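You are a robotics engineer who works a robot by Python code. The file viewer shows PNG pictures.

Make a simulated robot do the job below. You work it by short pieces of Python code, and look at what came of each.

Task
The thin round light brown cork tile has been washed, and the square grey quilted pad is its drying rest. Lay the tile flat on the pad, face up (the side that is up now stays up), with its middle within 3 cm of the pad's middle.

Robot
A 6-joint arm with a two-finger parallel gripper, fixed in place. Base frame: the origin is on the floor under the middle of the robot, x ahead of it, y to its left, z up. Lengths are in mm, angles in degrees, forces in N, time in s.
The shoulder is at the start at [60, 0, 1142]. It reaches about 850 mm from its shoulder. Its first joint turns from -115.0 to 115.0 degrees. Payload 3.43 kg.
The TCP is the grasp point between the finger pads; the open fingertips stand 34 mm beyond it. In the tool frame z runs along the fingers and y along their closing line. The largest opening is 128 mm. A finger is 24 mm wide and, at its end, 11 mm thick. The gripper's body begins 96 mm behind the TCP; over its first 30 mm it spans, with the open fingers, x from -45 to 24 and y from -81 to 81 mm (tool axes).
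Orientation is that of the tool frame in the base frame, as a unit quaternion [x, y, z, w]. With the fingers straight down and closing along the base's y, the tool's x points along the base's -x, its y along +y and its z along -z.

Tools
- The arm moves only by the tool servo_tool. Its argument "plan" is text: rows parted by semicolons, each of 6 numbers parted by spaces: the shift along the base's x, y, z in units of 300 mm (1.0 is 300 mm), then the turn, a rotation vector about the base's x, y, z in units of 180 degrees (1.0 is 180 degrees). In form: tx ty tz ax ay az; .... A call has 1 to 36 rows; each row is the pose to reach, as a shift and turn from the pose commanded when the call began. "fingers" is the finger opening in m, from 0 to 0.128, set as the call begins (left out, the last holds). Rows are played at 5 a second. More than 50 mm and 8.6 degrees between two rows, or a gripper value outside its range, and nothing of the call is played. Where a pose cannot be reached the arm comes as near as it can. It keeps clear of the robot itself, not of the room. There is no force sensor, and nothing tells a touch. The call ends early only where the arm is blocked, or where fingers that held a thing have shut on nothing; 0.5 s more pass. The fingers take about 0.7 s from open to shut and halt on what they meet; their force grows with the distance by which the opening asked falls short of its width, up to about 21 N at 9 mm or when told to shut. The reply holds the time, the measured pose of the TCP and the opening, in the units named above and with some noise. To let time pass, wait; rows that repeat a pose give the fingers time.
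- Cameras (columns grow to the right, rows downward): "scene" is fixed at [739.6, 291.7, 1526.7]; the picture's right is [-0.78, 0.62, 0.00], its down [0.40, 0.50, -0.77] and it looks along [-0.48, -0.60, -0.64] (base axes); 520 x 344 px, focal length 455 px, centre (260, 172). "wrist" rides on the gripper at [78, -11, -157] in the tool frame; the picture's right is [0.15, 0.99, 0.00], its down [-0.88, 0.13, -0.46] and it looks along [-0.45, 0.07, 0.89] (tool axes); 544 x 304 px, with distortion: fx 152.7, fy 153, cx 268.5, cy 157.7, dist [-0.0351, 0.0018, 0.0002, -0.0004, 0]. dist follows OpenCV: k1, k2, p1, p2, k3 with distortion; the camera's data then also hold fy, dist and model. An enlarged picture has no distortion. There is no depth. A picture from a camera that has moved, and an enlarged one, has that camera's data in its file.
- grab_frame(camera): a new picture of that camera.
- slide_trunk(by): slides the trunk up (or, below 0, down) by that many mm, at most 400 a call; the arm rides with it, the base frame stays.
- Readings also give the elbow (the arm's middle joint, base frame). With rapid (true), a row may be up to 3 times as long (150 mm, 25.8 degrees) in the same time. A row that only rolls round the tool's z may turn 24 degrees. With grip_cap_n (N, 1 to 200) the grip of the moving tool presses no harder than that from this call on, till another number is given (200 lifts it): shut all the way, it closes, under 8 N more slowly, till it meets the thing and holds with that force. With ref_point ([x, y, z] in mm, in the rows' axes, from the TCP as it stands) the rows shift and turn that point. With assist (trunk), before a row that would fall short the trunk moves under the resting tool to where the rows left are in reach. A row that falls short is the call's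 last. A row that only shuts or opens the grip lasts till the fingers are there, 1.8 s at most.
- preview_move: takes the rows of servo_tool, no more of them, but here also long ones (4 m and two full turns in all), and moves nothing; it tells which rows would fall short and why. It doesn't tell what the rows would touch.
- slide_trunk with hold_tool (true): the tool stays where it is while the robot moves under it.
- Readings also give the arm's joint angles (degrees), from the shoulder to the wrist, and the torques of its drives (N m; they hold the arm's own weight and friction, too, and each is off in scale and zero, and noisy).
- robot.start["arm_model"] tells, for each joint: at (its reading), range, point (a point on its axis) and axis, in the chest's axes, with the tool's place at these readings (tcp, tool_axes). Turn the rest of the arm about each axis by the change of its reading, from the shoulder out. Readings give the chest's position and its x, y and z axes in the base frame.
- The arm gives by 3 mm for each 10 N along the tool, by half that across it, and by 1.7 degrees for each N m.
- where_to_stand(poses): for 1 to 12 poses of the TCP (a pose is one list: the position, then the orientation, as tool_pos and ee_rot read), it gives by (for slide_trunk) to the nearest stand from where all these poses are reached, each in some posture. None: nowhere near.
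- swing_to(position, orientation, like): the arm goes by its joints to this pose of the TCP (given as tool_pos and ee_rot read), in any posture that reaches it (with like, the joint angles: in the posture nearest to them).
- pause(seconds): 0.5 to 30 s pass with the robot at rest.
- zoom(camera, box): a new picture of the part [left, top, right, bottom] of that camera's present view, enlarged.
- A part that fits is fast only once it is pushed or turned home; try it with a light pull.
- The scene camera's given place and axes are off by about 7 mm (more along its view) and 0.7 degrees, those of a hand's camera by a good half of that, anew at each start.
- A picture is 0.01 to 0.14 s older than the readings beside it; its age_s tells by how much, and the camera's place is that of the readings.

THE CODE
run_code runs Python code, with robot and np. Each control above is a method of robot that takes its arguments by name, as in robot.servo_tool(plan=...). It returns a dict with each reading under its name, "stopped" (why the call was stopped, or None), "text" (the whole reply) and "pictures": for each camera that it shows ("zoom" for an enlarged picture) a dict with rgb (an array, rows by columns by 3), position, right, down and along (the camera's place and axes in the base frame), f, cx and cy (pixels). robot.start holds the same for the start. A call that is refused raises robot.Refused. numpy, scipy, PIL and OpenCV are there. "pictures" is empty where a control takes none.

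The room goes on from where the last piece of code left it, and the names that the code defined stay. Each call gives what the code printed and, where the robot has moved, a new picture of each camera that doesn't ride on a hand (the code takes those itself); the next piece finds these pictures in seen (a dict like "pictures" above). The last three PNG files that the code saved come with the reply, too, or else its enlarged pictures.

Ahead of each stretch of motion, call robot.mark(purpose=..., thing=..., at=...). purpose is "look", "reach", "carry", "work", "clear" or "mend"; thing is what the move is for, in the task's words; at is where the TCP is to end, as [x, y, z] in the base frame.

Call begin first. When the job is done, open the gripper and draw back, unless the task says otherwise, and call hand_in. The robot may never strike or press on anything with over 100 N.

Request:
begin()

```text
The code runs in /workdir/runs/start0.
clock: 0.0
tool_pos: [269.6, -382.2, 1182.6]
ee_rot: [0.0, 1.0, 0.001, -0.001]
gripper_width: 128.2
joint angles: [61.1, 19.5, 0.0, 72.6, 0.0, 87.9, -61.1]
joint torques: [-0.32, -12.19, -0.78, -6.27, -0.04, -0.01, 0.09]
elbow: [122.7, -115.5, 1409.2]
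trunk travel left (down, up): [-822.0, 168.0]
chest position: [-0.6, 0.7, 1141.8]
chest axes: [[1.0, -0.0002, 0.0], [0.0002, 1.0, 0.0], [0.0, 0.0, 1.0]]
at 0 s; pictures: scene
```

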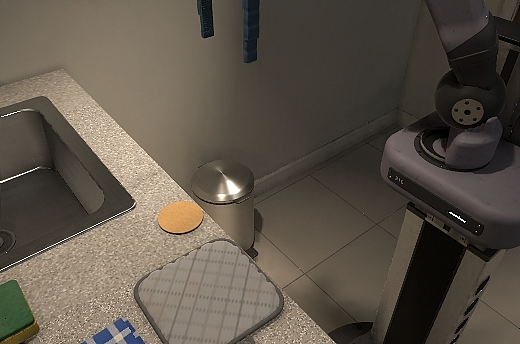

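```python
from PIL import Image
import cv2, json
print({k:(v if k not in('pictures',) else None) for k,v in robot.start.items()})
s=robot.grab_frame(camera="scene"); w=robot.grab_frame(camera="wrist")
def meta(p): return {k:v for k,v in p.items() if k!='rgb'}
print(meta(s['pictures']['scene'])); print(meta(w['pictures']['wrist']))
S0=s['pictures']['scene']; W0=w['pictures']['wrist']
Image.fromarray(S0['rgb']).resize((1560,1032),Image.LANCZOS).save('s.png')
Image.fromarray(W0['rgb']).resize((1632,912),Image.LANCZOS).save('w.png')
z=robot.zoom(camera="scene",box=[135,185,235,251]); Z0=z['pictures']['zoom']; print(meta(Z0),Z0['rgb'].shape)
Image.fromarray(Z0['rgb']).save('z.png')
```

```text
{'stopped': None, 'text': 'clock: 0.0\ntool_pos: [269.6, -382.2, 1182.6]\nee_rot: [0.0, 1.0, 0.001, -0.001]\ngripper_width: 128.2\njoint angles: [61.1, 19.5, 0.0, 72.6, 0.0, 87.9, -61.1]\njoint torques: [-0.32, -12.19, -0.78, -6.27, -0.04, -0.01, 0.09]\nelbow: [122.7, -115.5, 1409.2]\ntrunk travel left (down, up): [-822.0, 168.0]\nchest position: [-0.6, 0.7, 1141.8]\nchest axes: [[1.0, -0.0002, 0.0], [0.0002, 1.0, 0.0], [0.0, 0.0, 1.0]]', 'clock': 0.0, 'tool_pos': [269.6, -382.2, 1182.6], 'ee_rot': [0.0, 1.0, 0.001, -0.001], 'gripper_width': 128.2, 'joint angles': [61.1, 19.5, 0.0, 72.6, 0.0, 87.9, -61.1], 'joint torques': [-0.32, -12.19, -0.78, -6.27, -0.04, -0.01, 0.09], 'elbow': [122.7, -115.5, 1409.2], 'trunk travel left (down, up)': [-822.0, 168.0], 'chest position': [-0.6, 0.7, 1141.8], 'chest axes': [[1.0, -0.0002, 0.0], [0.0002, 1.0, 0.0], [0.0, 0.0, 1.0]], 'pictures': None, 'arm_model': {'at': [61.14, 19.5, 0.0, 72.61, -0.01, 87.9, -61.12], 'range': [[-112.0, 112.0], [-18.0, 155.0], [0.0, 0.0], [2.0, 147.0], [-164.0, 164.0], [-115.0, 115.0], [-172.0, 172.0]], 'point': [[60.0,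 0.0, -100.0], [60.0, 0.0, 0.0], [74.4, -26.0, 84.0], [123.8, -115.7, 268.3], [171.1, -201.7, 299.7], [270.5, -382.0, 292.2], [270.5, -382.0, 222.2]], 'axis': [[0.0, 0.0, -1.0], [0.8758, 0.4827, 0.0], [0.0, 0.0, 0.0], [0.8758, 0.4827, 0.0], [0.4823, -0.8752, -0.0367], [0.8758, 0.4827, -0.0001], [-0.0001, -0.0001, -1.0]], 'slides': [False, False, False, False, False, False, False], 'tcp': [270.5, -382.0, 41.2], 'tool_axes': [[-1.0, 0.0003, 0.0001], [0.0003, 1.0, -0.0001], [-0.0001, -0.0001, -1.0]]}}
{'position': array([ 739.6,  291.7, 1526.7]), 'right': array([-0.7839,  0.6208,  0.    ]), 'down': array([ 0.3971,  0.5014, -0.7687]), 'along': array([-0.4772, -0.6026, -0.6396]), 'f': 454.6, 'cx': 260.0, 'cy': 172.0, 'age_s': 0.077}
{'position': array([ 191.8, -394. , 1339.5]), 'right': array([-1.457e-01,  9.893e-01, -3.000e-04]), 'down': array([0.8797, 0.1297, 0.4575]), 'along': array([ 0.4527,  0.0664, -0.8892]), 'f': 152.7, 'cx': 268.5, 'cy': 157.7, 'fy': 153.0, 'dist': array([-0.0351,  0.0018,  0.0002, -0.0004,  0.    ]), 'model': 'radial', 'age_s': 0.028}
{'position': array([ 739.6,  291.7, 1526.7]), 'right': array([-0.7839,  0.6208,  0.    ]), 'down': array([ 0.3971,  0.5014, -0.7687]), 'along': array([-0.4772, -0.6026, -0.6396]), 'f': 2363.7, 'cx': 650.0, 'cy': -67.2, 'age_s': 0.077} (344, 520, 3)
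at 0 s; pictures: s.png, w.png, z.png
```

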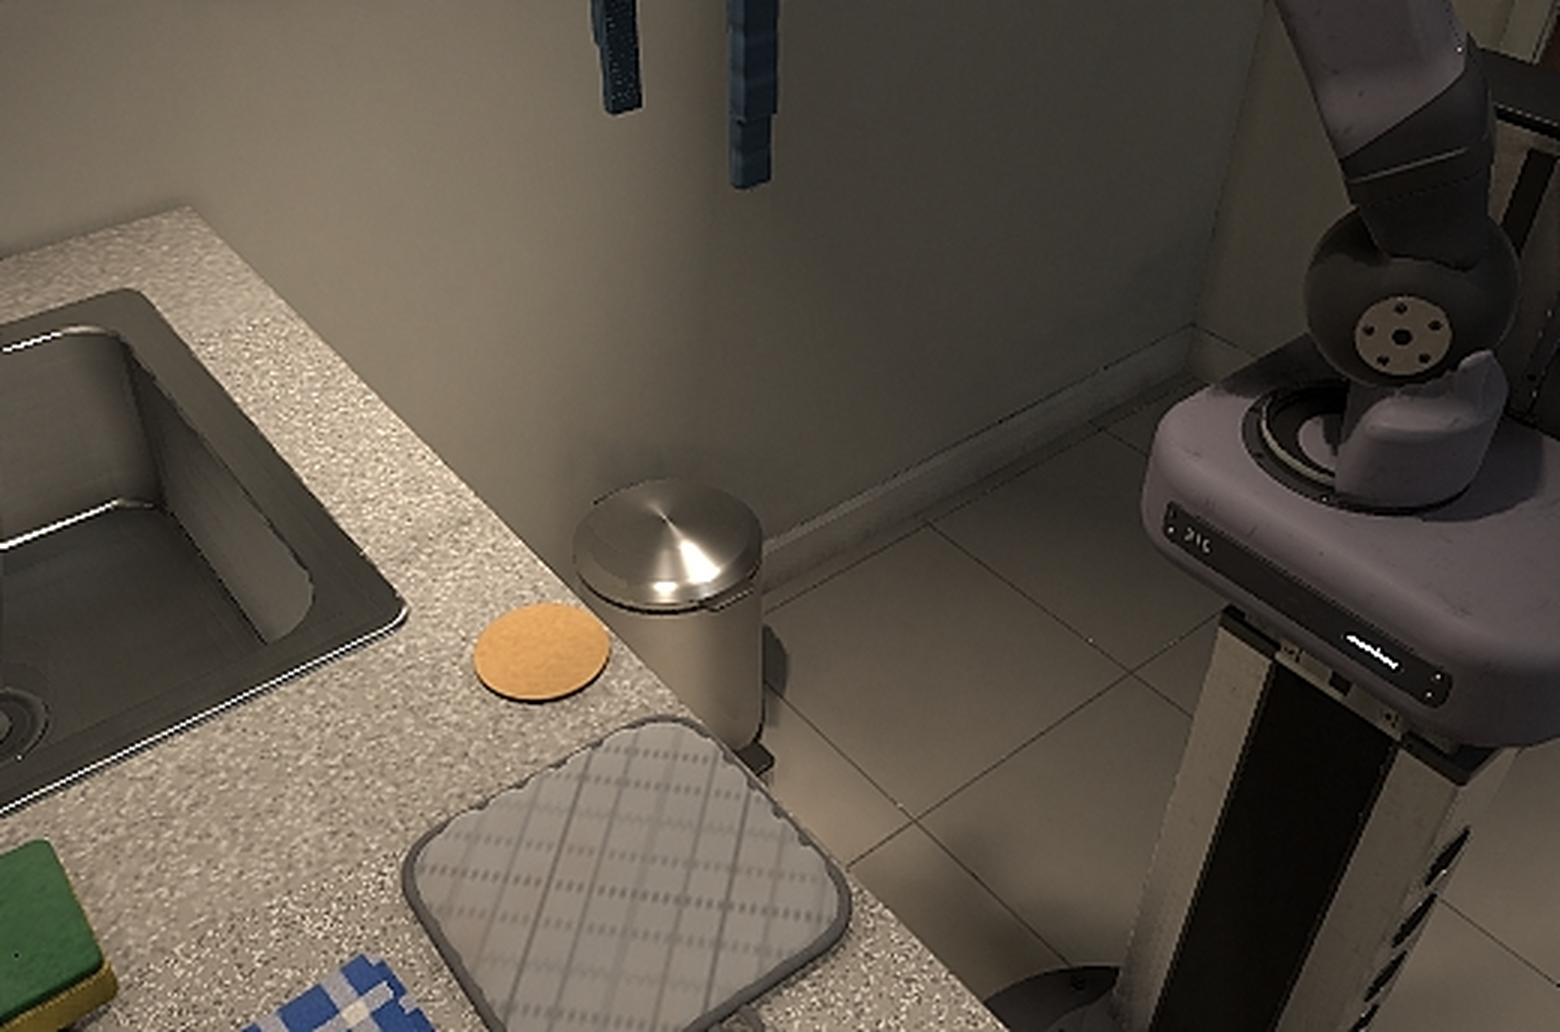

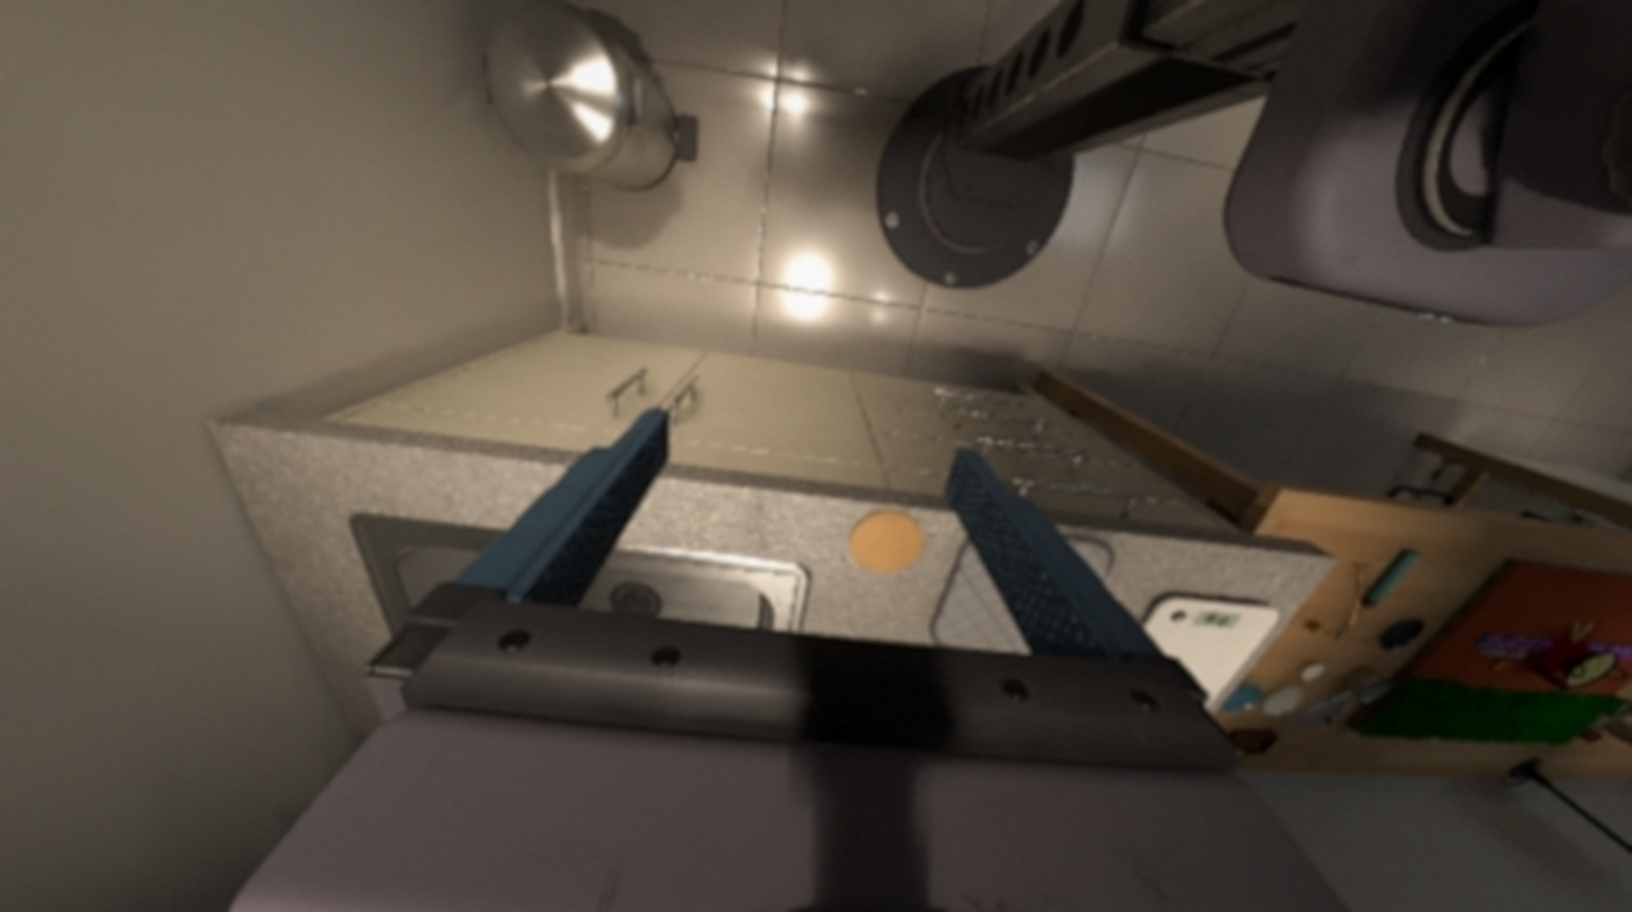

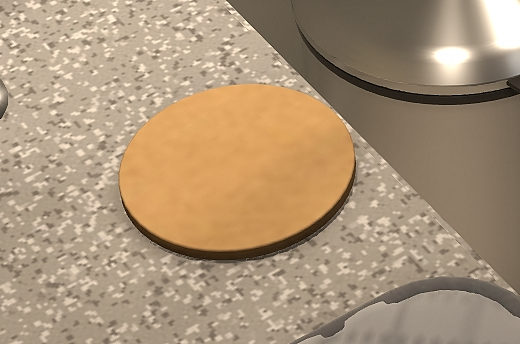

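```python
def ray(p,u,v):
    if 'dist' in p and p.get('dist') is not None:
        K=np.array([[p['f'],0,p['cx']],[0,p.get('fy',p['f']),p['cy']],[0,0,1]])
        x,y=cv2.undistortPoints(np.array([[[u,v]]],float),K,np.array(p['dist']))[0,0]
    else: x,y=(u-p['cx'])/p['f'],(v-p['cy'])/p.get('fy',p['f'])
    d=p['along']+x*p['right']+y*p['down']; return np.array(p['position'],float),d/np.linalg.norm(d)
def onz(p,u,v,z):
    o,d=ray(p,u,v); return o+d*(z-o[2])/d[2]
def tri(rs):
    A=sum(np.eye(3)-np.outer(d,d) for o,d in rs); b=sum((np.eye(3)-np.outer(d,d))@o for o,d in rs)
    x=np.linalg.solve(A,b); return x,[np.linalg.norm(np.cross(x-o,d)) for o,d in rs]
def proj(p,X):
    X=np.atleast_2d(X)-p['position']; c=np.stack([X@p['right'],X@p['down'],X@p['along']],1)
    K=np.array([[p['f'],0,p['cx']],[0,p.get('fy',p['f']),p['cy']],[0,0,1]])
    return cv2.projectPoints(c,np.zeros(3),np.zeros(3),K,np.array(p.get('dist',np.zeros(5))))[0][:,0]
print(tri([ray(S0,180.3,216.7),ray(W0,886/3,542/3)]))
print('corner',tri([ray(S0,190/3,207/3),ray(W0,212/3,423/3)]))
print('sink corner',tri([ray(S0,408/3,613/3),ray(W0,806/3,569/3)]))
z=robot.zoom(camera="wrist",box=[255,155,345,205]); ZW=z['pictures']['zoom']; print(meta(ZW),ZW['rgb'].shape)
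Image.fromarray(ZW['rgb']).resize((1088,608),Image.LANCZOS).save('zw.png')
z=robot.zoom(camera="scene",box=[120,225,300,344]); ZP=z['pictures']['zoom']; print(meta(ZP))
Image.fromarray(ZP['rgb']).resize((1560,1032),Image.LANCZOS).save('zp.png')
z=robot.zoom(camera="scene",box=[150,197,210,237]); ZT=z['pictures']['zoom']; print(meta(ZT))
Image.fromarray(ZT['rgb']).resize((1560,1032),Image.LANCZOS).save('zt.png')
```

```text
(array([ 481.83096933, -264.22118441,  921.1195667 ]), [np.float64(5.259177684735923), np.float64(5.259177684736049)])
corner (array([ 441.66665361, -987.31034563,  917.83694428]), [np.float64(4.162996752133179), np.float64(4.162996752133166)])
sink corner (array([ 532.19544818, -346.4670363 ,  920.53620913]), [np.float64(4.268645198702232), np.float64(4.2686451987022425)])
{'position': array([ 191.8, -394. , 1339.5]), 'right': array([-1.457e-01,  9.893e-01, -3.000e-04]), 'down': array([0.8797, 0.1297, 0.4575]), 'along': array([ 0.4527,  0.0664, -0.8892]), 'f': 912.0, 'cx': 80.9, 'cy': 18.8, 'age_s': 0.028} (307, 544, 3)
{'position': array([ 739.6,  291.7, 1526.7]), 'right': array([-0.7839,  0.6208,  0.    ]), 'down': array([ 0.3971,  0.5014, -0.7687]), 'along': array([-0.4772, -0.6026, -0.6396]), 'f': 1313.2, 'cx': 404.4, 'cy': -152.9, 'age_s': 0.077}
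{'position': array([ 739.6,  291.7, 1526.7]), 'right': array([-0.7839,  0.6208,  0.    ]), 'down': array([ 0.3971,  0.5014, -0.7687]), 'along': array([-0.4772, -0.6026, -0.6396]), 'f': 3909.3, 'cx': 948.0, 'cy': -215.0, 'age_s': 0.077}
at 0 s; pictures: zw.png, zp.png, zt.png
```

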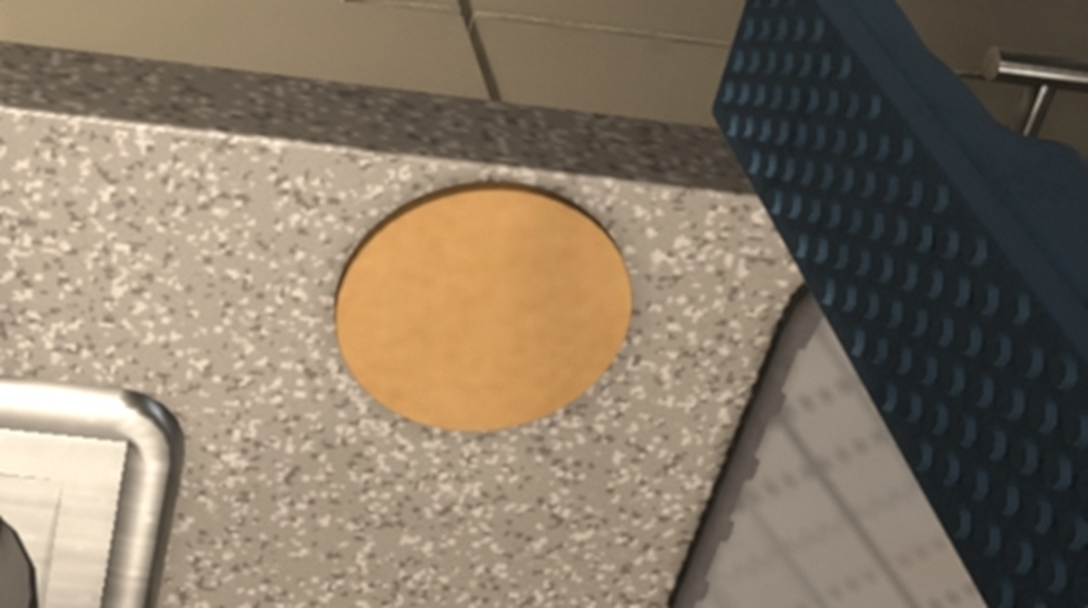

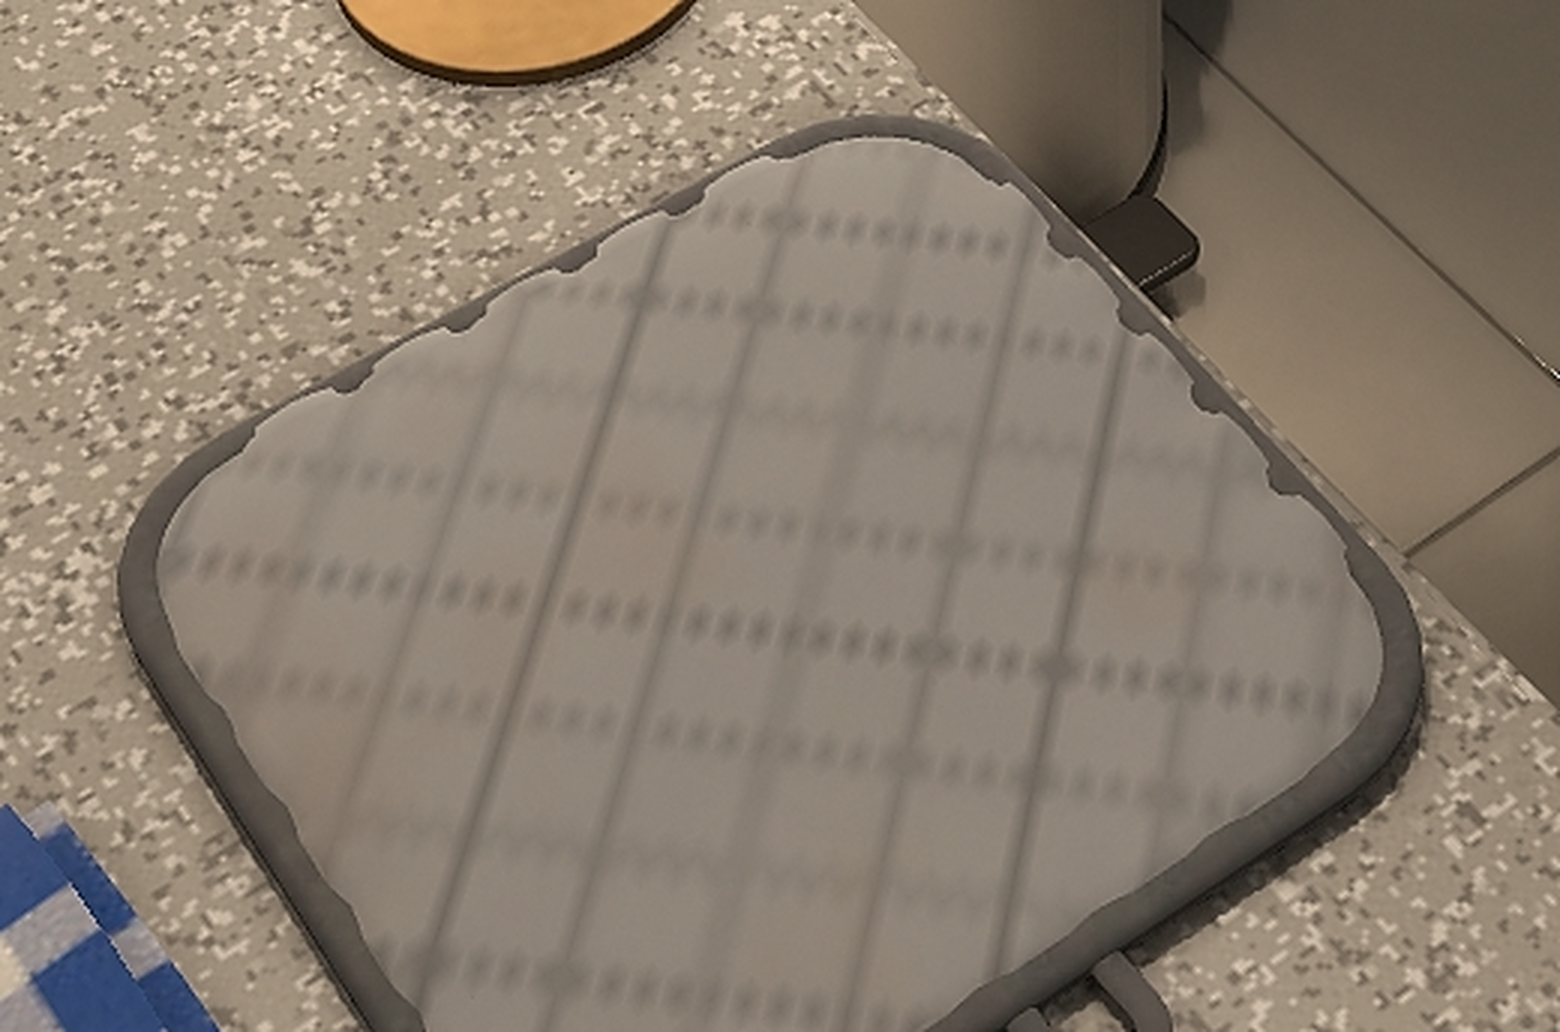

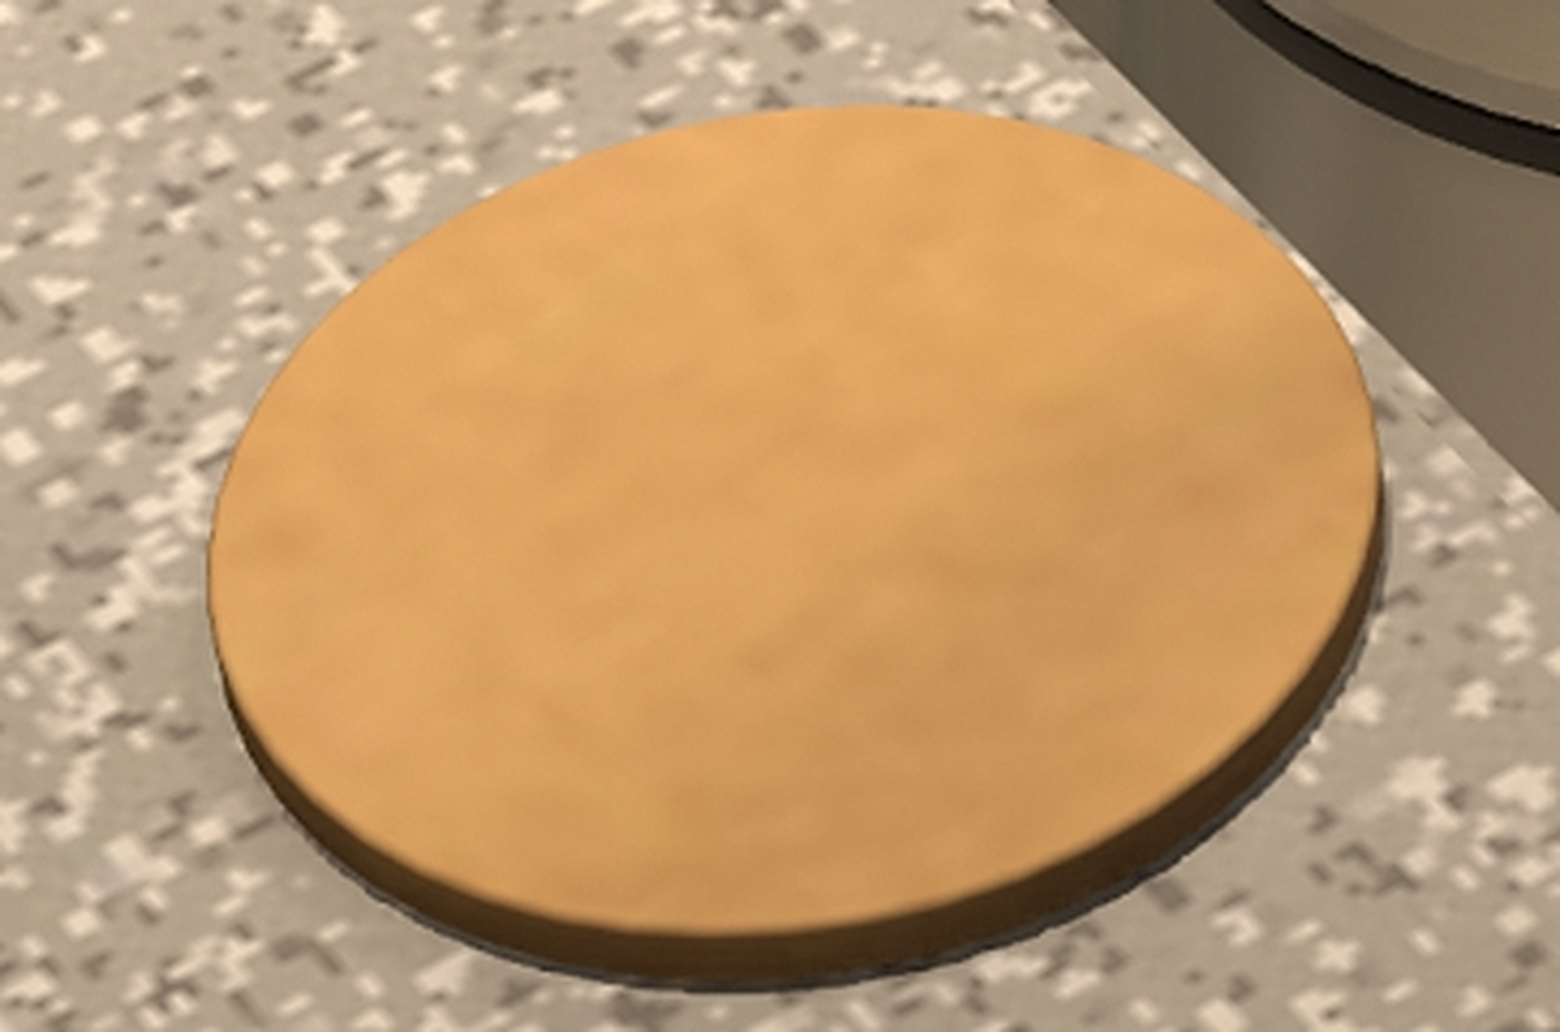

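```python
from scipy.optimize import least_squares
def tile_edge(p,show=None):
    im=p['rgb'].astype(float)
    hsv=cv2.cvtColor(p['rgb'],cv2.COLOR_RGB2HSV)
    m=((hsv[...,1]>95)&(hsv[...,0]>8)&(hsv[...,0]<24)&(hsv[...,2]>150)).astype(np.uint8)
    m=cv2.morphologyEx(m,cv2.MORPH_OPEN,np.ones((3,3)))
    cs,_=cv2.findContours(m,cv2.RETR_EXTERNAL,cv2.CHAIN_APPROX_NONE)
    return max(cs,key=cv2.contourArea)[:,0].astype(float)
def circ(P):
    r=least_squares(lambda c:np.hypot(P[:,0]-c[0],P[:,1]-c[1])-c[2],[*P[:,:2].mean(0),40],loss='soft_l1',f_scale=.3)
    return r.x, np.std(r.fun)
for zz in (910,915,920,925,930):
    for p in (ZT,ZW):
        e=tile_edge(p); P=np.array([onz(p,u,v,zz) for u,v in e]); print(zz,circ(P))
for zz in (915,920,):
  print([onz(ZP,u/3,v/3,zz+4).round(0) for u,v in [(230,430),(780,140),(1020,175),(1380,555),(1350,790),(1000,1020),(135,660),(360,1020)]])
  print('edge',[onz(ZP,u/3,v/3,zz).round(0) for u,v in [(855,0),(1560,705)]],[onz(ZW,u/2,v/2,zz).round(0) for u,v in [(0,107),(750,195)]])
  print('pad w',[onz(ZW,u/2,v/2,zz).round(0) for u,v in [(790,310),(672,600)]])
```

```text
910 (array([ 479.57079806, -279.57000525,   42.42336144]), np.float64(0.12285745514983784))
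910 (array([ 486.53665904, -257.59535035,   42.44613982]), np.float64(0.20888867854668025))
915 (array([ 481.67901563, -274.93832591,   42.07939889]), np.float64(0.12186126663138672))
915 (array([ 483.10548443, -259.1832595 ,   41.95200626]), np.float64(0.20645666771941665))
920 (array([ 483.78723344, -270.30664667,   41.73543646]), np.float64(0.12086508051024888))
920 (array([ 479.67431029, -260.77116928,   41.45787242]), np.float64(0.20402466482059584))
925 (array([ 485.89545147, -265.67496753,   41.39147415]), np.float64(0.11986889677982847))
925 (array([ 476.24313663, -262.3590797 ,   40.96373832]), np.float64(0.2015926698569086))
930 (array([ 488.00366973, -261.0432885 ,   41.04751195]), np.float64(0.11887271544673408))
930 (array([ 472.81196343, -263.94699077,   40.46960396]), np.float64(0.1991606828183249))
[array([ 596., -190.,  919.]), array([ 474., -186.,  919.]), array([ 441., -148.,  919.]), array([443., -33., 919.]), array([479.,   1., 919.]), array([553.,  -2., 919.]), array([ 633., -155.,  919.]), array([636., -68., 919.])]
edge [array([ 438., -212.,  915.]), array([437.,   9., 915.])] [array([ 435., -402.,  915.]), array([ 432., -196.,  915.])]
pad w [array([ 468., -173.,  915.]), array([ 579., -177.,  915.])]
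[array([ 597., -186.,  924.]), array([ 476., -182.,  924.]), array([ 444., -144.,  924.]), array([446., -30., 924.]), array([481.,   4., 924.]), array([554.,   1., 924.]), array([ 634., -151.,  924.]), array([637., -65., 924.])]
edge [array([ 440., -208.,  920.]), array([439.,  12., 920.])] [array([ 432., -402.,  920.]), array([ 430., -198.,  920.])]
pad w [array([ 465., -176.,  920.]), array([ 575., -179.,  920.])]
at 0 s; pictures: none, as the robot has not moved
```

```python
FA=robot.zoom(camera="wrist",box=[170,120,260,170])['pictures']['zoom']
FB=robot.zoom(camera="wrist",box=[285,135,375,185])['pictures']['zoom']
Image.fromarray(FA['rgb']).resize((1632,921),Image.LANCZOS).save('fa.png')
Image.fromarray(FB['rgb']).resize((1632,921),Image.LANCZOS).save('fb.png')
T=np.array(robot.start['tool_pos'])
for p,sg in ((FA,-1),(FB,1)):
    print(meta(p),p['rgb'].shape)
    print(3*proj(p,np.array([T+[dx,sg*dy,-34] for dx in(-12,12) for dy in (64,75)])))
def rows(pts): return '; '.join(' '.join('%.5f'%x for x in list(np.array(p[:3])/300)+list(np.array(p[3:] if len(p)>3 else [0,0,0])/180)) for p in pts)
print(robot.preview_move(plan=rows([np.array(q)-T for q in ([481,-265,1040],[481,-265,948],[481,-265,1000],[536,-86,1000],[536,-86,955])]))['text'])
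```

```text
{'position': array([ 191.8, -394. , 1339.5]), 'right': array([-1.457e-01,  9.893e-01, -3.000e-04]), 'down': array([0.8797, 0.1297, 0.4575]), 'along': array([ 0.4527,  0.0664, -0.8892]), 'f': 906.2, 'cx': 594.5, 'cy': 229.9, 'age_s': 0.028} (307, 544, 3)
[[935.33210591 187.45357805]
 [780.70834167 165.71978495]
 [933.92477307 491.19227994]
 [787.44307319 471.67950819]]
{'position': array([ 191.8, -394. , 1339.5]), 'right': array([-1.457e-01,  9.893e-01, -3.000e-04]), 'down': array([0.8797, 0.1297, 0.4575]), 'along': array([ 0.4527,  0.0664, -0.8892]), 'f': 902.5, 'cx': -97.9, 'cy': 139.7, 'age_s': 0.028} (307, 544, 3)
[[572.66096693 159.41028825]
 [713.09502944 179.14958817]
 [485.02188998 437.84554805]
 [618.69361158 455.65190745]]
every row is in reach
at 0 s; pictures: scene, fa.png, fb.png
```

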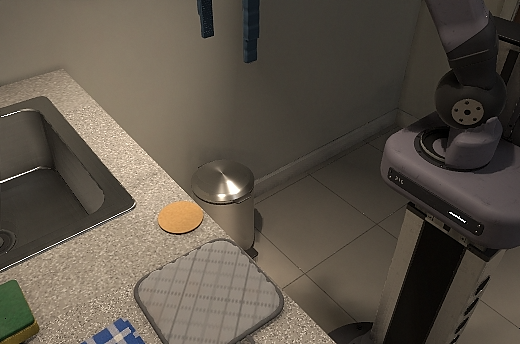

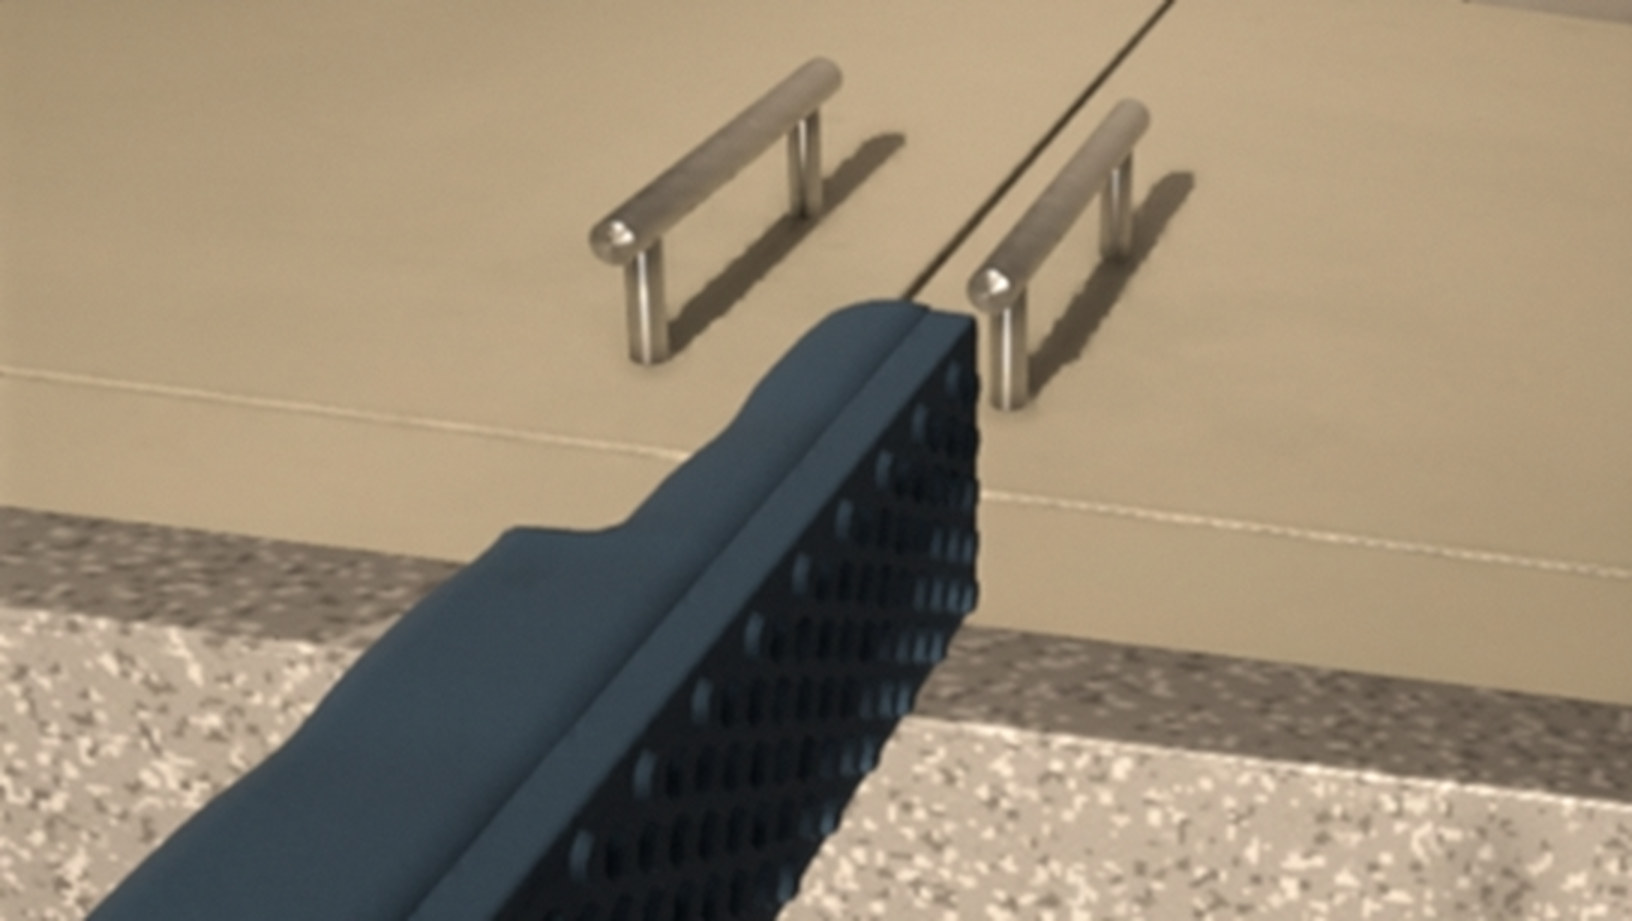

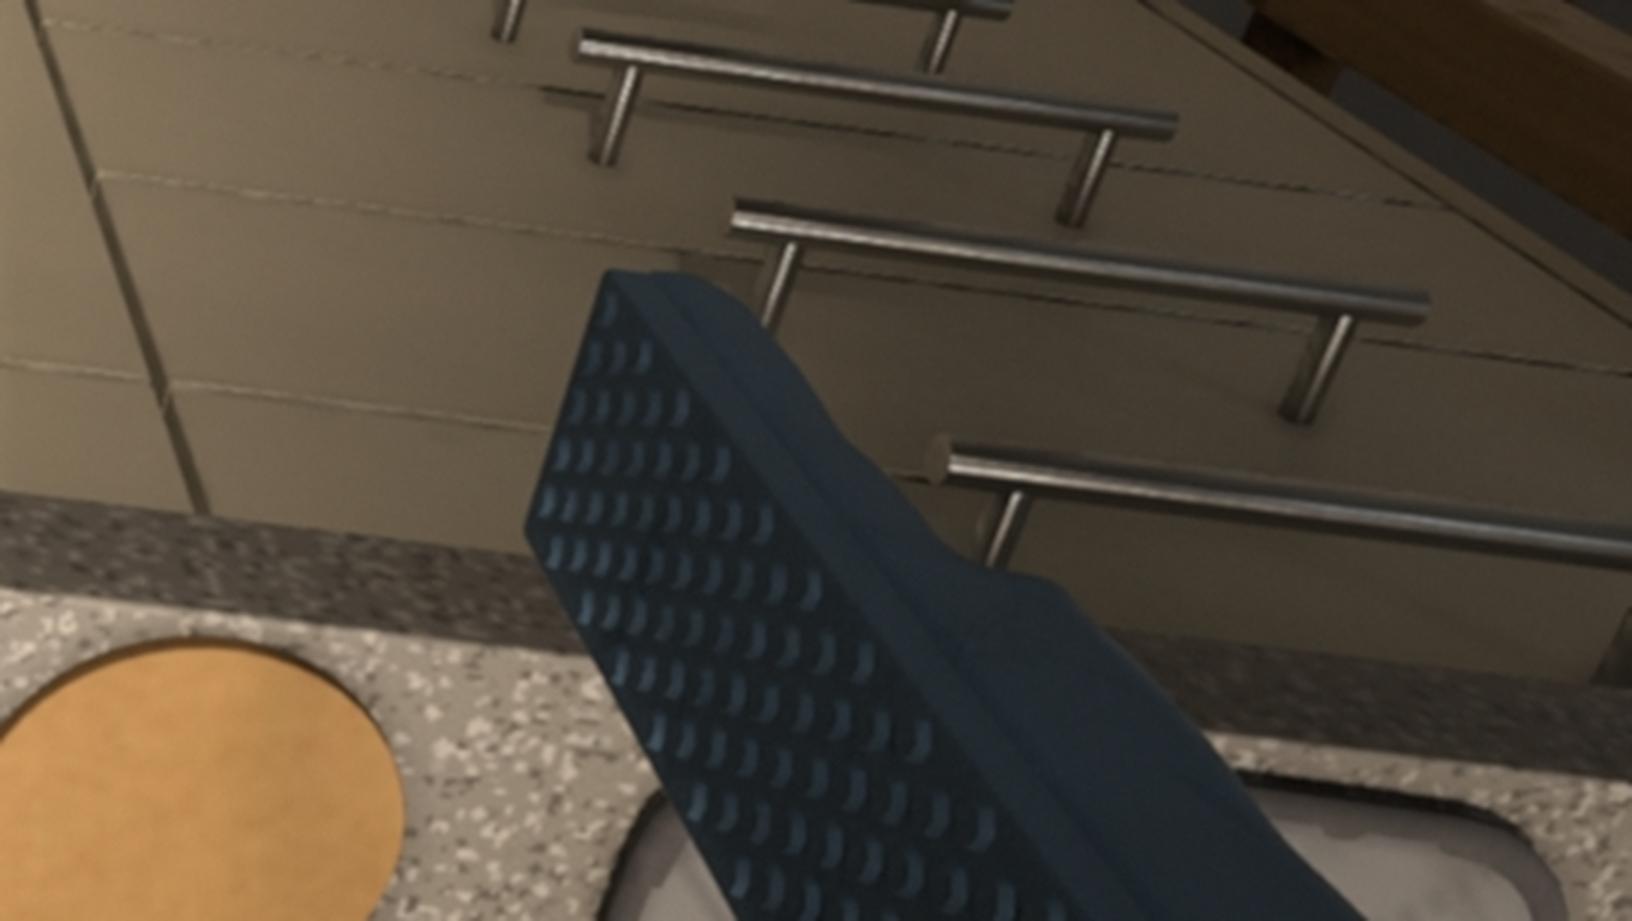

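```python
obs=[(FA,975,318),(FA,978,610),(FB,607,268),(FB,524,532)]
for dz in (28,31,34,37,40):
    print(dz,[(onz(p,u/3,v/3,T[2]-dz)-T).round(1) for p,u,v in obs])
FS=robot.zoom(camera="scene",box=[175,0,280,70])['pictures']['zoom']
im=cv2.resize(FS['rgb'],None,fx=3,fy=3,interpolation=cv2.INTER_CUBIC)
im=np.clip(im.astype(float)*1.8,0,255).astype(np.uint8)
for q in 3*proj(FS,np.array([T+[dx,dy,-34] for dx in(-12,12) for dy in (-75,-64,64,75)])):
    cv2.circle(im,tuple(int(x) for x in q),4,(255,0,0),-1); print(q)
Image.fromarray(im).save('fs.png')
```

```text
28 [array([ -4.8, -59.5, -28. ]), array([ 18.5, -59. , -28. ]), array([ -6. ,  66.7, -28. ]), array([ 16.8,  66.9, -28. ])]
31 [array([ -3.6, -60.3, -31. ]), array([ 20.1, -59.8, -31. ]), array([ -4.9,  67.9, -31. ]), array([ 18.4,  68.2, -31. ])]
34 [array([ -2.4, -61.1, -34. ]), array([ 21.6, -60.6, -34. ]), array([ -3.7,  69.2, -34. ]), array([ 19.9,  69.5, -34. ])]
37 [array([ -1.2, -61.8, -37. ]), array([ 23.2, -61.3, -37. ]), array([ -2.5,  70.5, -37. ]), array([ 21.4,  70.8, -37. ])]
40 [array([ -0.1, -62.6, -40. ]), array([ 24.8, -62.1, -40. ]), array([ -1.4,  71.8, -40. ]), array([ 23. ,  72.1, -40. ])]
[626.93997292 530.35494658]
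[672.30184514 556.1798853 ]
[1252.82345055  886.6762725 ]
[1307.73008138  917.93513169]
[480.70064435 575.21815237]
[525.56548092 601.69846795]
[1100.44691483  941.00744468]
[1154.8893861   973.14071273]
at 0 s; pictures: fs.png
```

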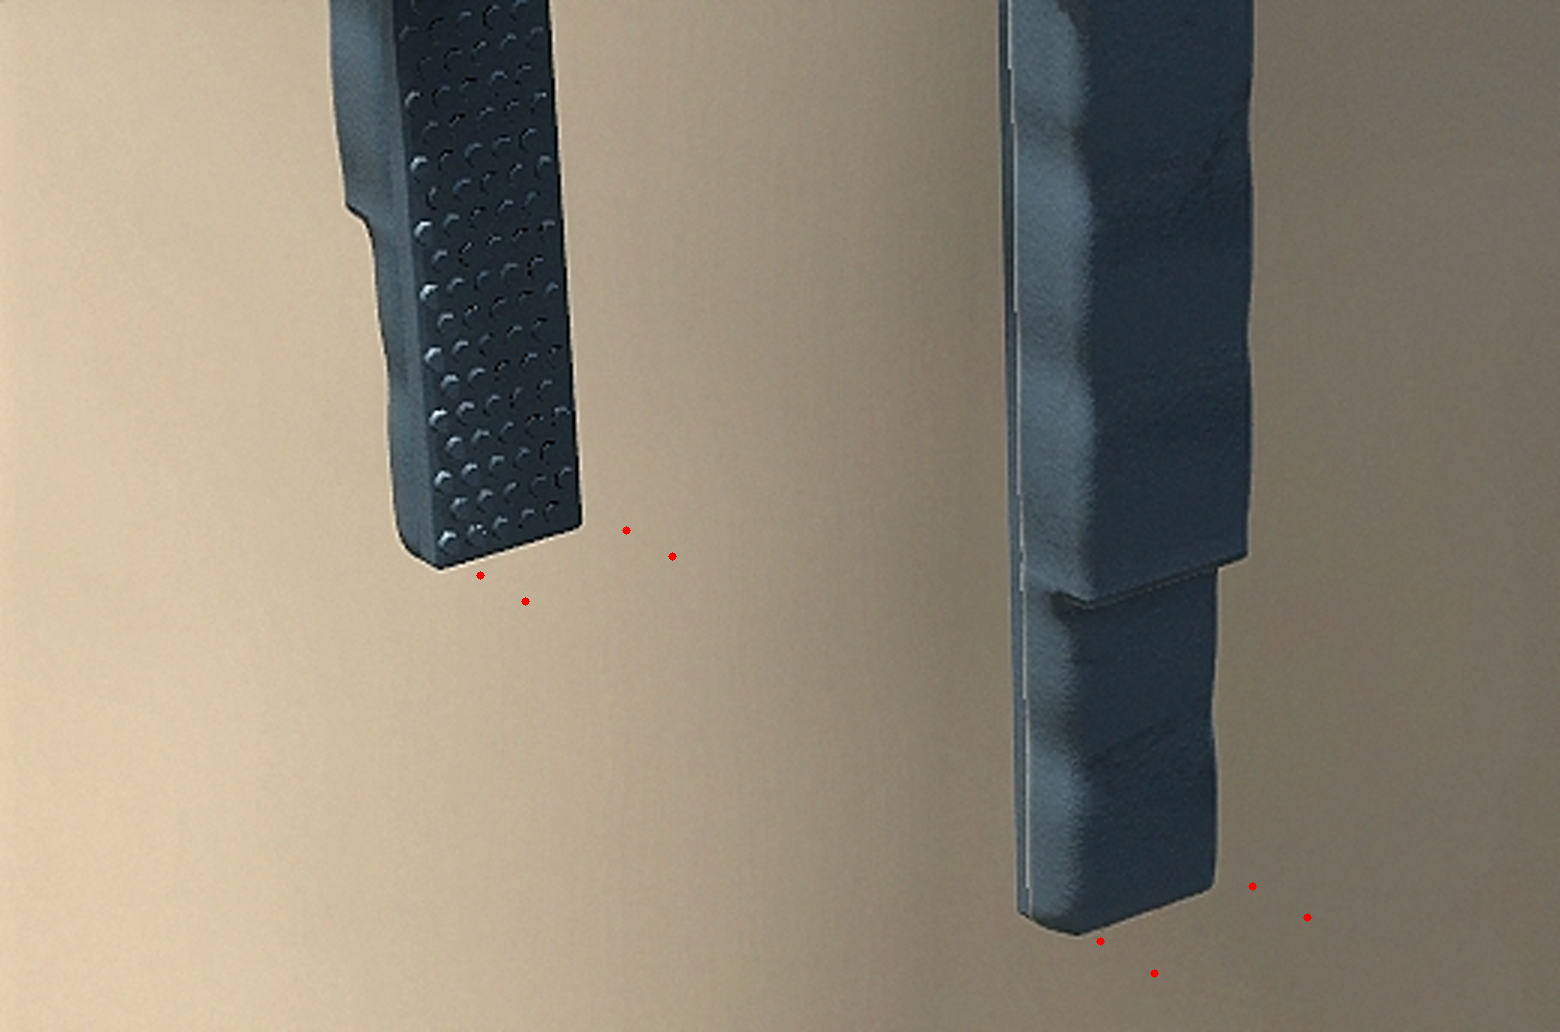

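```python
def sm(t): return t*t*(3-2*t)
def bez(P,n):
    from math import comb
    P=np.array(P,float); k=len(P)-1
    ts=np.linspace(0,1,400); C=sum(comb(k,i)*((1-ts)**(k-i)*ts**i)[:,None]*P[i] for i in range(k+1))
    s=np.r_[0,np.cumsum(np.linalg.norm(np.diff(C,axis=0),axis=1))]; s/=s[-1]
    return [np.array([np.interp(sm(i/n),s,C[:,j]) for j in range(P.shape[1])]) for i in range(1,n+1)]
def show(r): print({k:r[k] for k in('stopped','clock','tool_pos','ee_rot','gripper_width','joint torques','joint angles','chest position')})
goal=np.array([475,-264,1005.])
path=bez([T,T+[110,65,-20],goal+[0,0,90],goal],12)
robot.mark(purpose="reach",thing="cork tile",at=goal.tolist())
r=robot.servo_tool(plan=rows([p-T for p in path]),fingers=0.108); show(r); cmd=goal.copy()
def snap():
    out={}
    g=robot.grab_frame(camera="wrist"); out['w']=g['pictures']['wrist']; out['r']=g
    return out
A=snap(); print(A['r']['text']); print(meta(A['w']))
Image.fromarray(A['w']['rgb']).resize((1632,912),Image.LANCZOS).save('w.png')
```

```text
{'stopped': None, 'clock': 2.9, 'tool_pos': [476.4, -263.6, 1006.5], 'ee_rot': [0.0, 1.0, 0.001, -0.001], 'gripper_width': 108.0, 'joint torques': [-0.4, -15.42, -0.64, -5.58, 0.06, -0.04, 0.04], 'joint angles': [32.4, 36.7, 0.0, 79.4, 0.0, 63.9, -32.3], 'chest position': [-0.7, 0.7, 1141.8]}
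taken
{'position': array([ 398.2, -275.8, 1163.6]), 'right': array([-0.1465,  0.9892, -0.0019]), 'down': array([0.8808, 0.1314, 0.455 ]), 'along': array([ 0.4504,  0.0649, -0.8905]), 'f': 152.7, 'cx': 268.5, 'cy': 157.7, 'fy': 153.0, 'dist': array([-0.0351,  0.0018,  0.0002, -0.0004,  0.    ]), 'model': 'radial', 'age_s': 0.022}
at 3 s; pictures: scene, w.png
```

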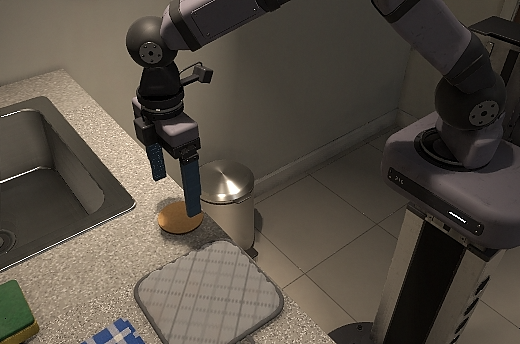

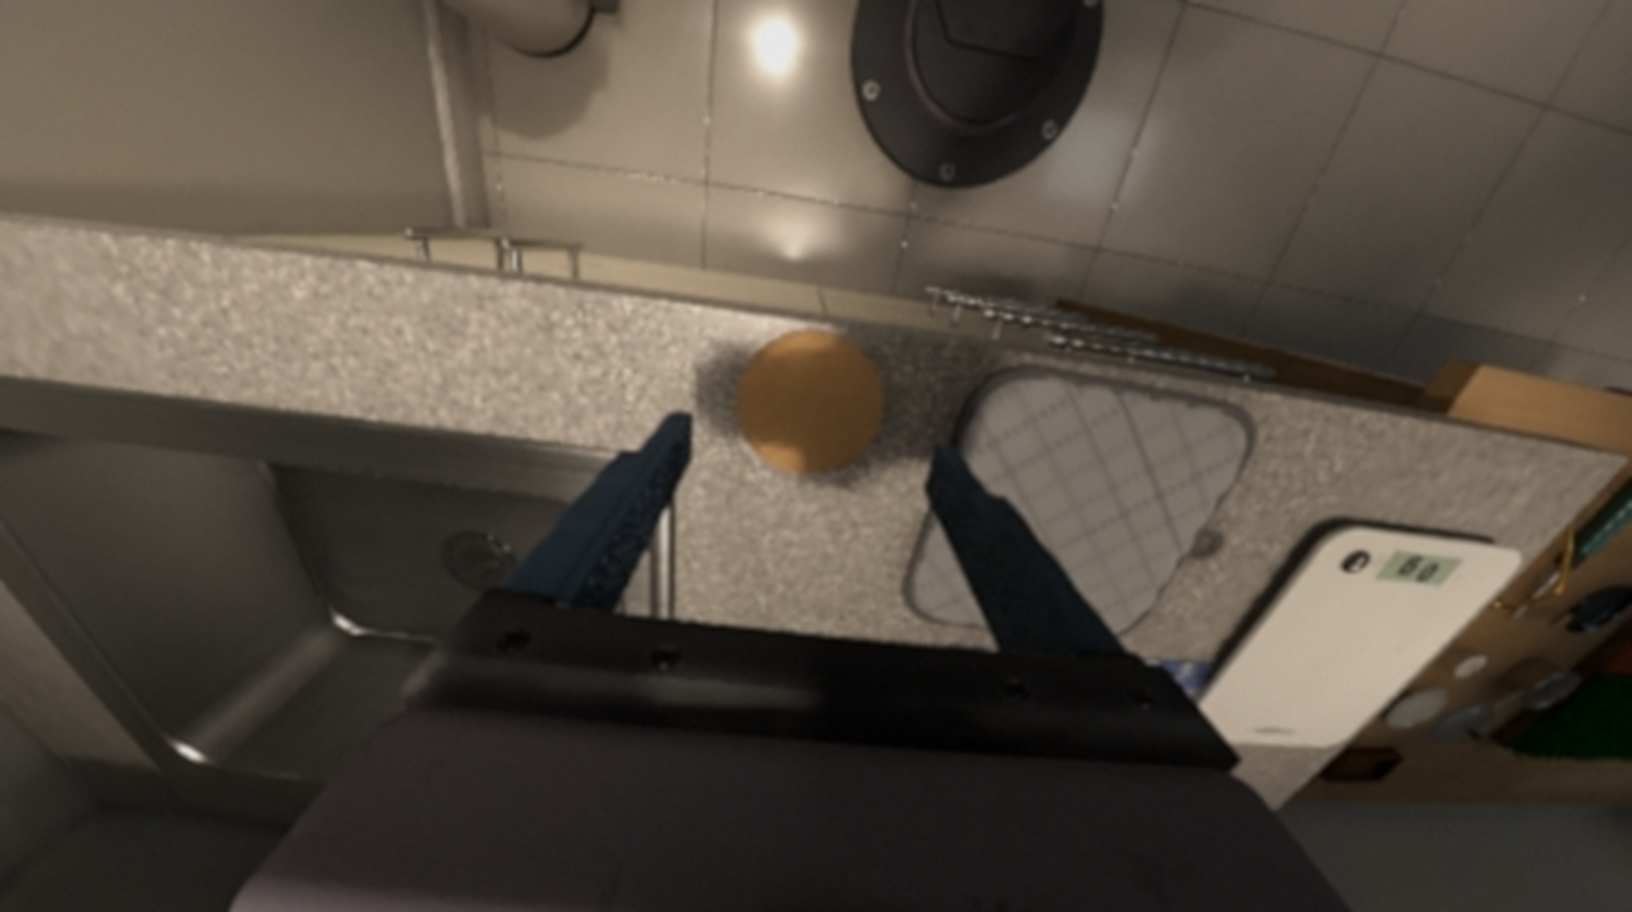

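```python
def zoom(c,b): return robot.zoom(camera=c,box=b)['pictures']['zoom']
def sv(p,n,k=3,g=1.0):
    im=cv2.resize(p['rgb'],None,fx=k,fy=k,interpolation=cv2.INTER_CUBIC); Image.fromarray(np.clip(im*g,0,255).astype(np.uint8)).save(n)
A['t']=zoom("wrist",[215,100,325,162])
A['f']=zoom("wrist",[210,115,330,182])
A['c']=zoom("wrist",[220,150,310,200])
A['p']=zoom("wrist",[280,115,450,215])
A['s']=zoom("scene",[125,155,245,240])
for k in 'tfcps': print(k,meta(A[k]),A[k]['rgb'].shape)
sv(A['t'],'a.png'); sv(A['f'],'b.png',g=1.3); sv(A['s'],'c.png',g=1.3)
```

```text
t {'position': array([ 398.2, -275.8, 1163.6]), 'right': array([-0.1465,  0.9892, -0.0019]), 'down': array([0.8808, 0.1314, 0.455 ]), 'along': array([ 0.4504,  0.0649, -0.8905]), 'f': 747.6, 'cx': 264.3, 'cy': 285.3, 'age_s': 0.022} (307, 544, 3)
f {'position': array([ 398.2, -275.8, 1163.6]), 'right': array([-0.1465,  0.9892, -0.0019]), 'down': array([0.8808, 0.1314, 0.455 ]), 'along': array([ 0.4504,  0.0649, -0.8905]), 'f': 686.6, 'cx': 264.9, 'cy': 195.3, 'age_s': 0.022} (307, 544, 3)
c {'position': array([ 398.2, -275.8, 1163.6]), 'right': array([-0.1465,  0.9892, -0.0019]), 'down': array([0.8808, 0.1314, 0.455 ]), 'along': array([ 0.4504,  0.0649, -0.8905]), 'f': 917.9, 'cx': 293.1, 'cy': 49.1, 'age_s': 0.022} (307, 544, 3)
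p {'position': array([ 398.2, -275.8, 1163.6]), 'right': array([-0.1465,  0.9892, -0.0019]), 'down': array([0.8808, 0.1314, 0.455 ]), 'along': array([ 0.4504,  0.0649, -0.8905]), 'f': 443.8, 'cx': -24.6, 'cy': 131.0, 'age_s': 0.022} (307, 544, 3)
s {'position': array([ 739.6,  291.7, 1526.7]), 'right': array([-0.7839,  0.6208,  0.    ]), 'down': array([ 0.3971,  0.5014, -0.7687]), 'along': array([-0.4772, -0.6026, -0.6396]), 'f': 1839.7, 'cx': 563.5, 'cy': 68.8, 'age_s': 0.104} (344, 520, 3)
at 3 s; pictures: a.png, b.png, c.png
```

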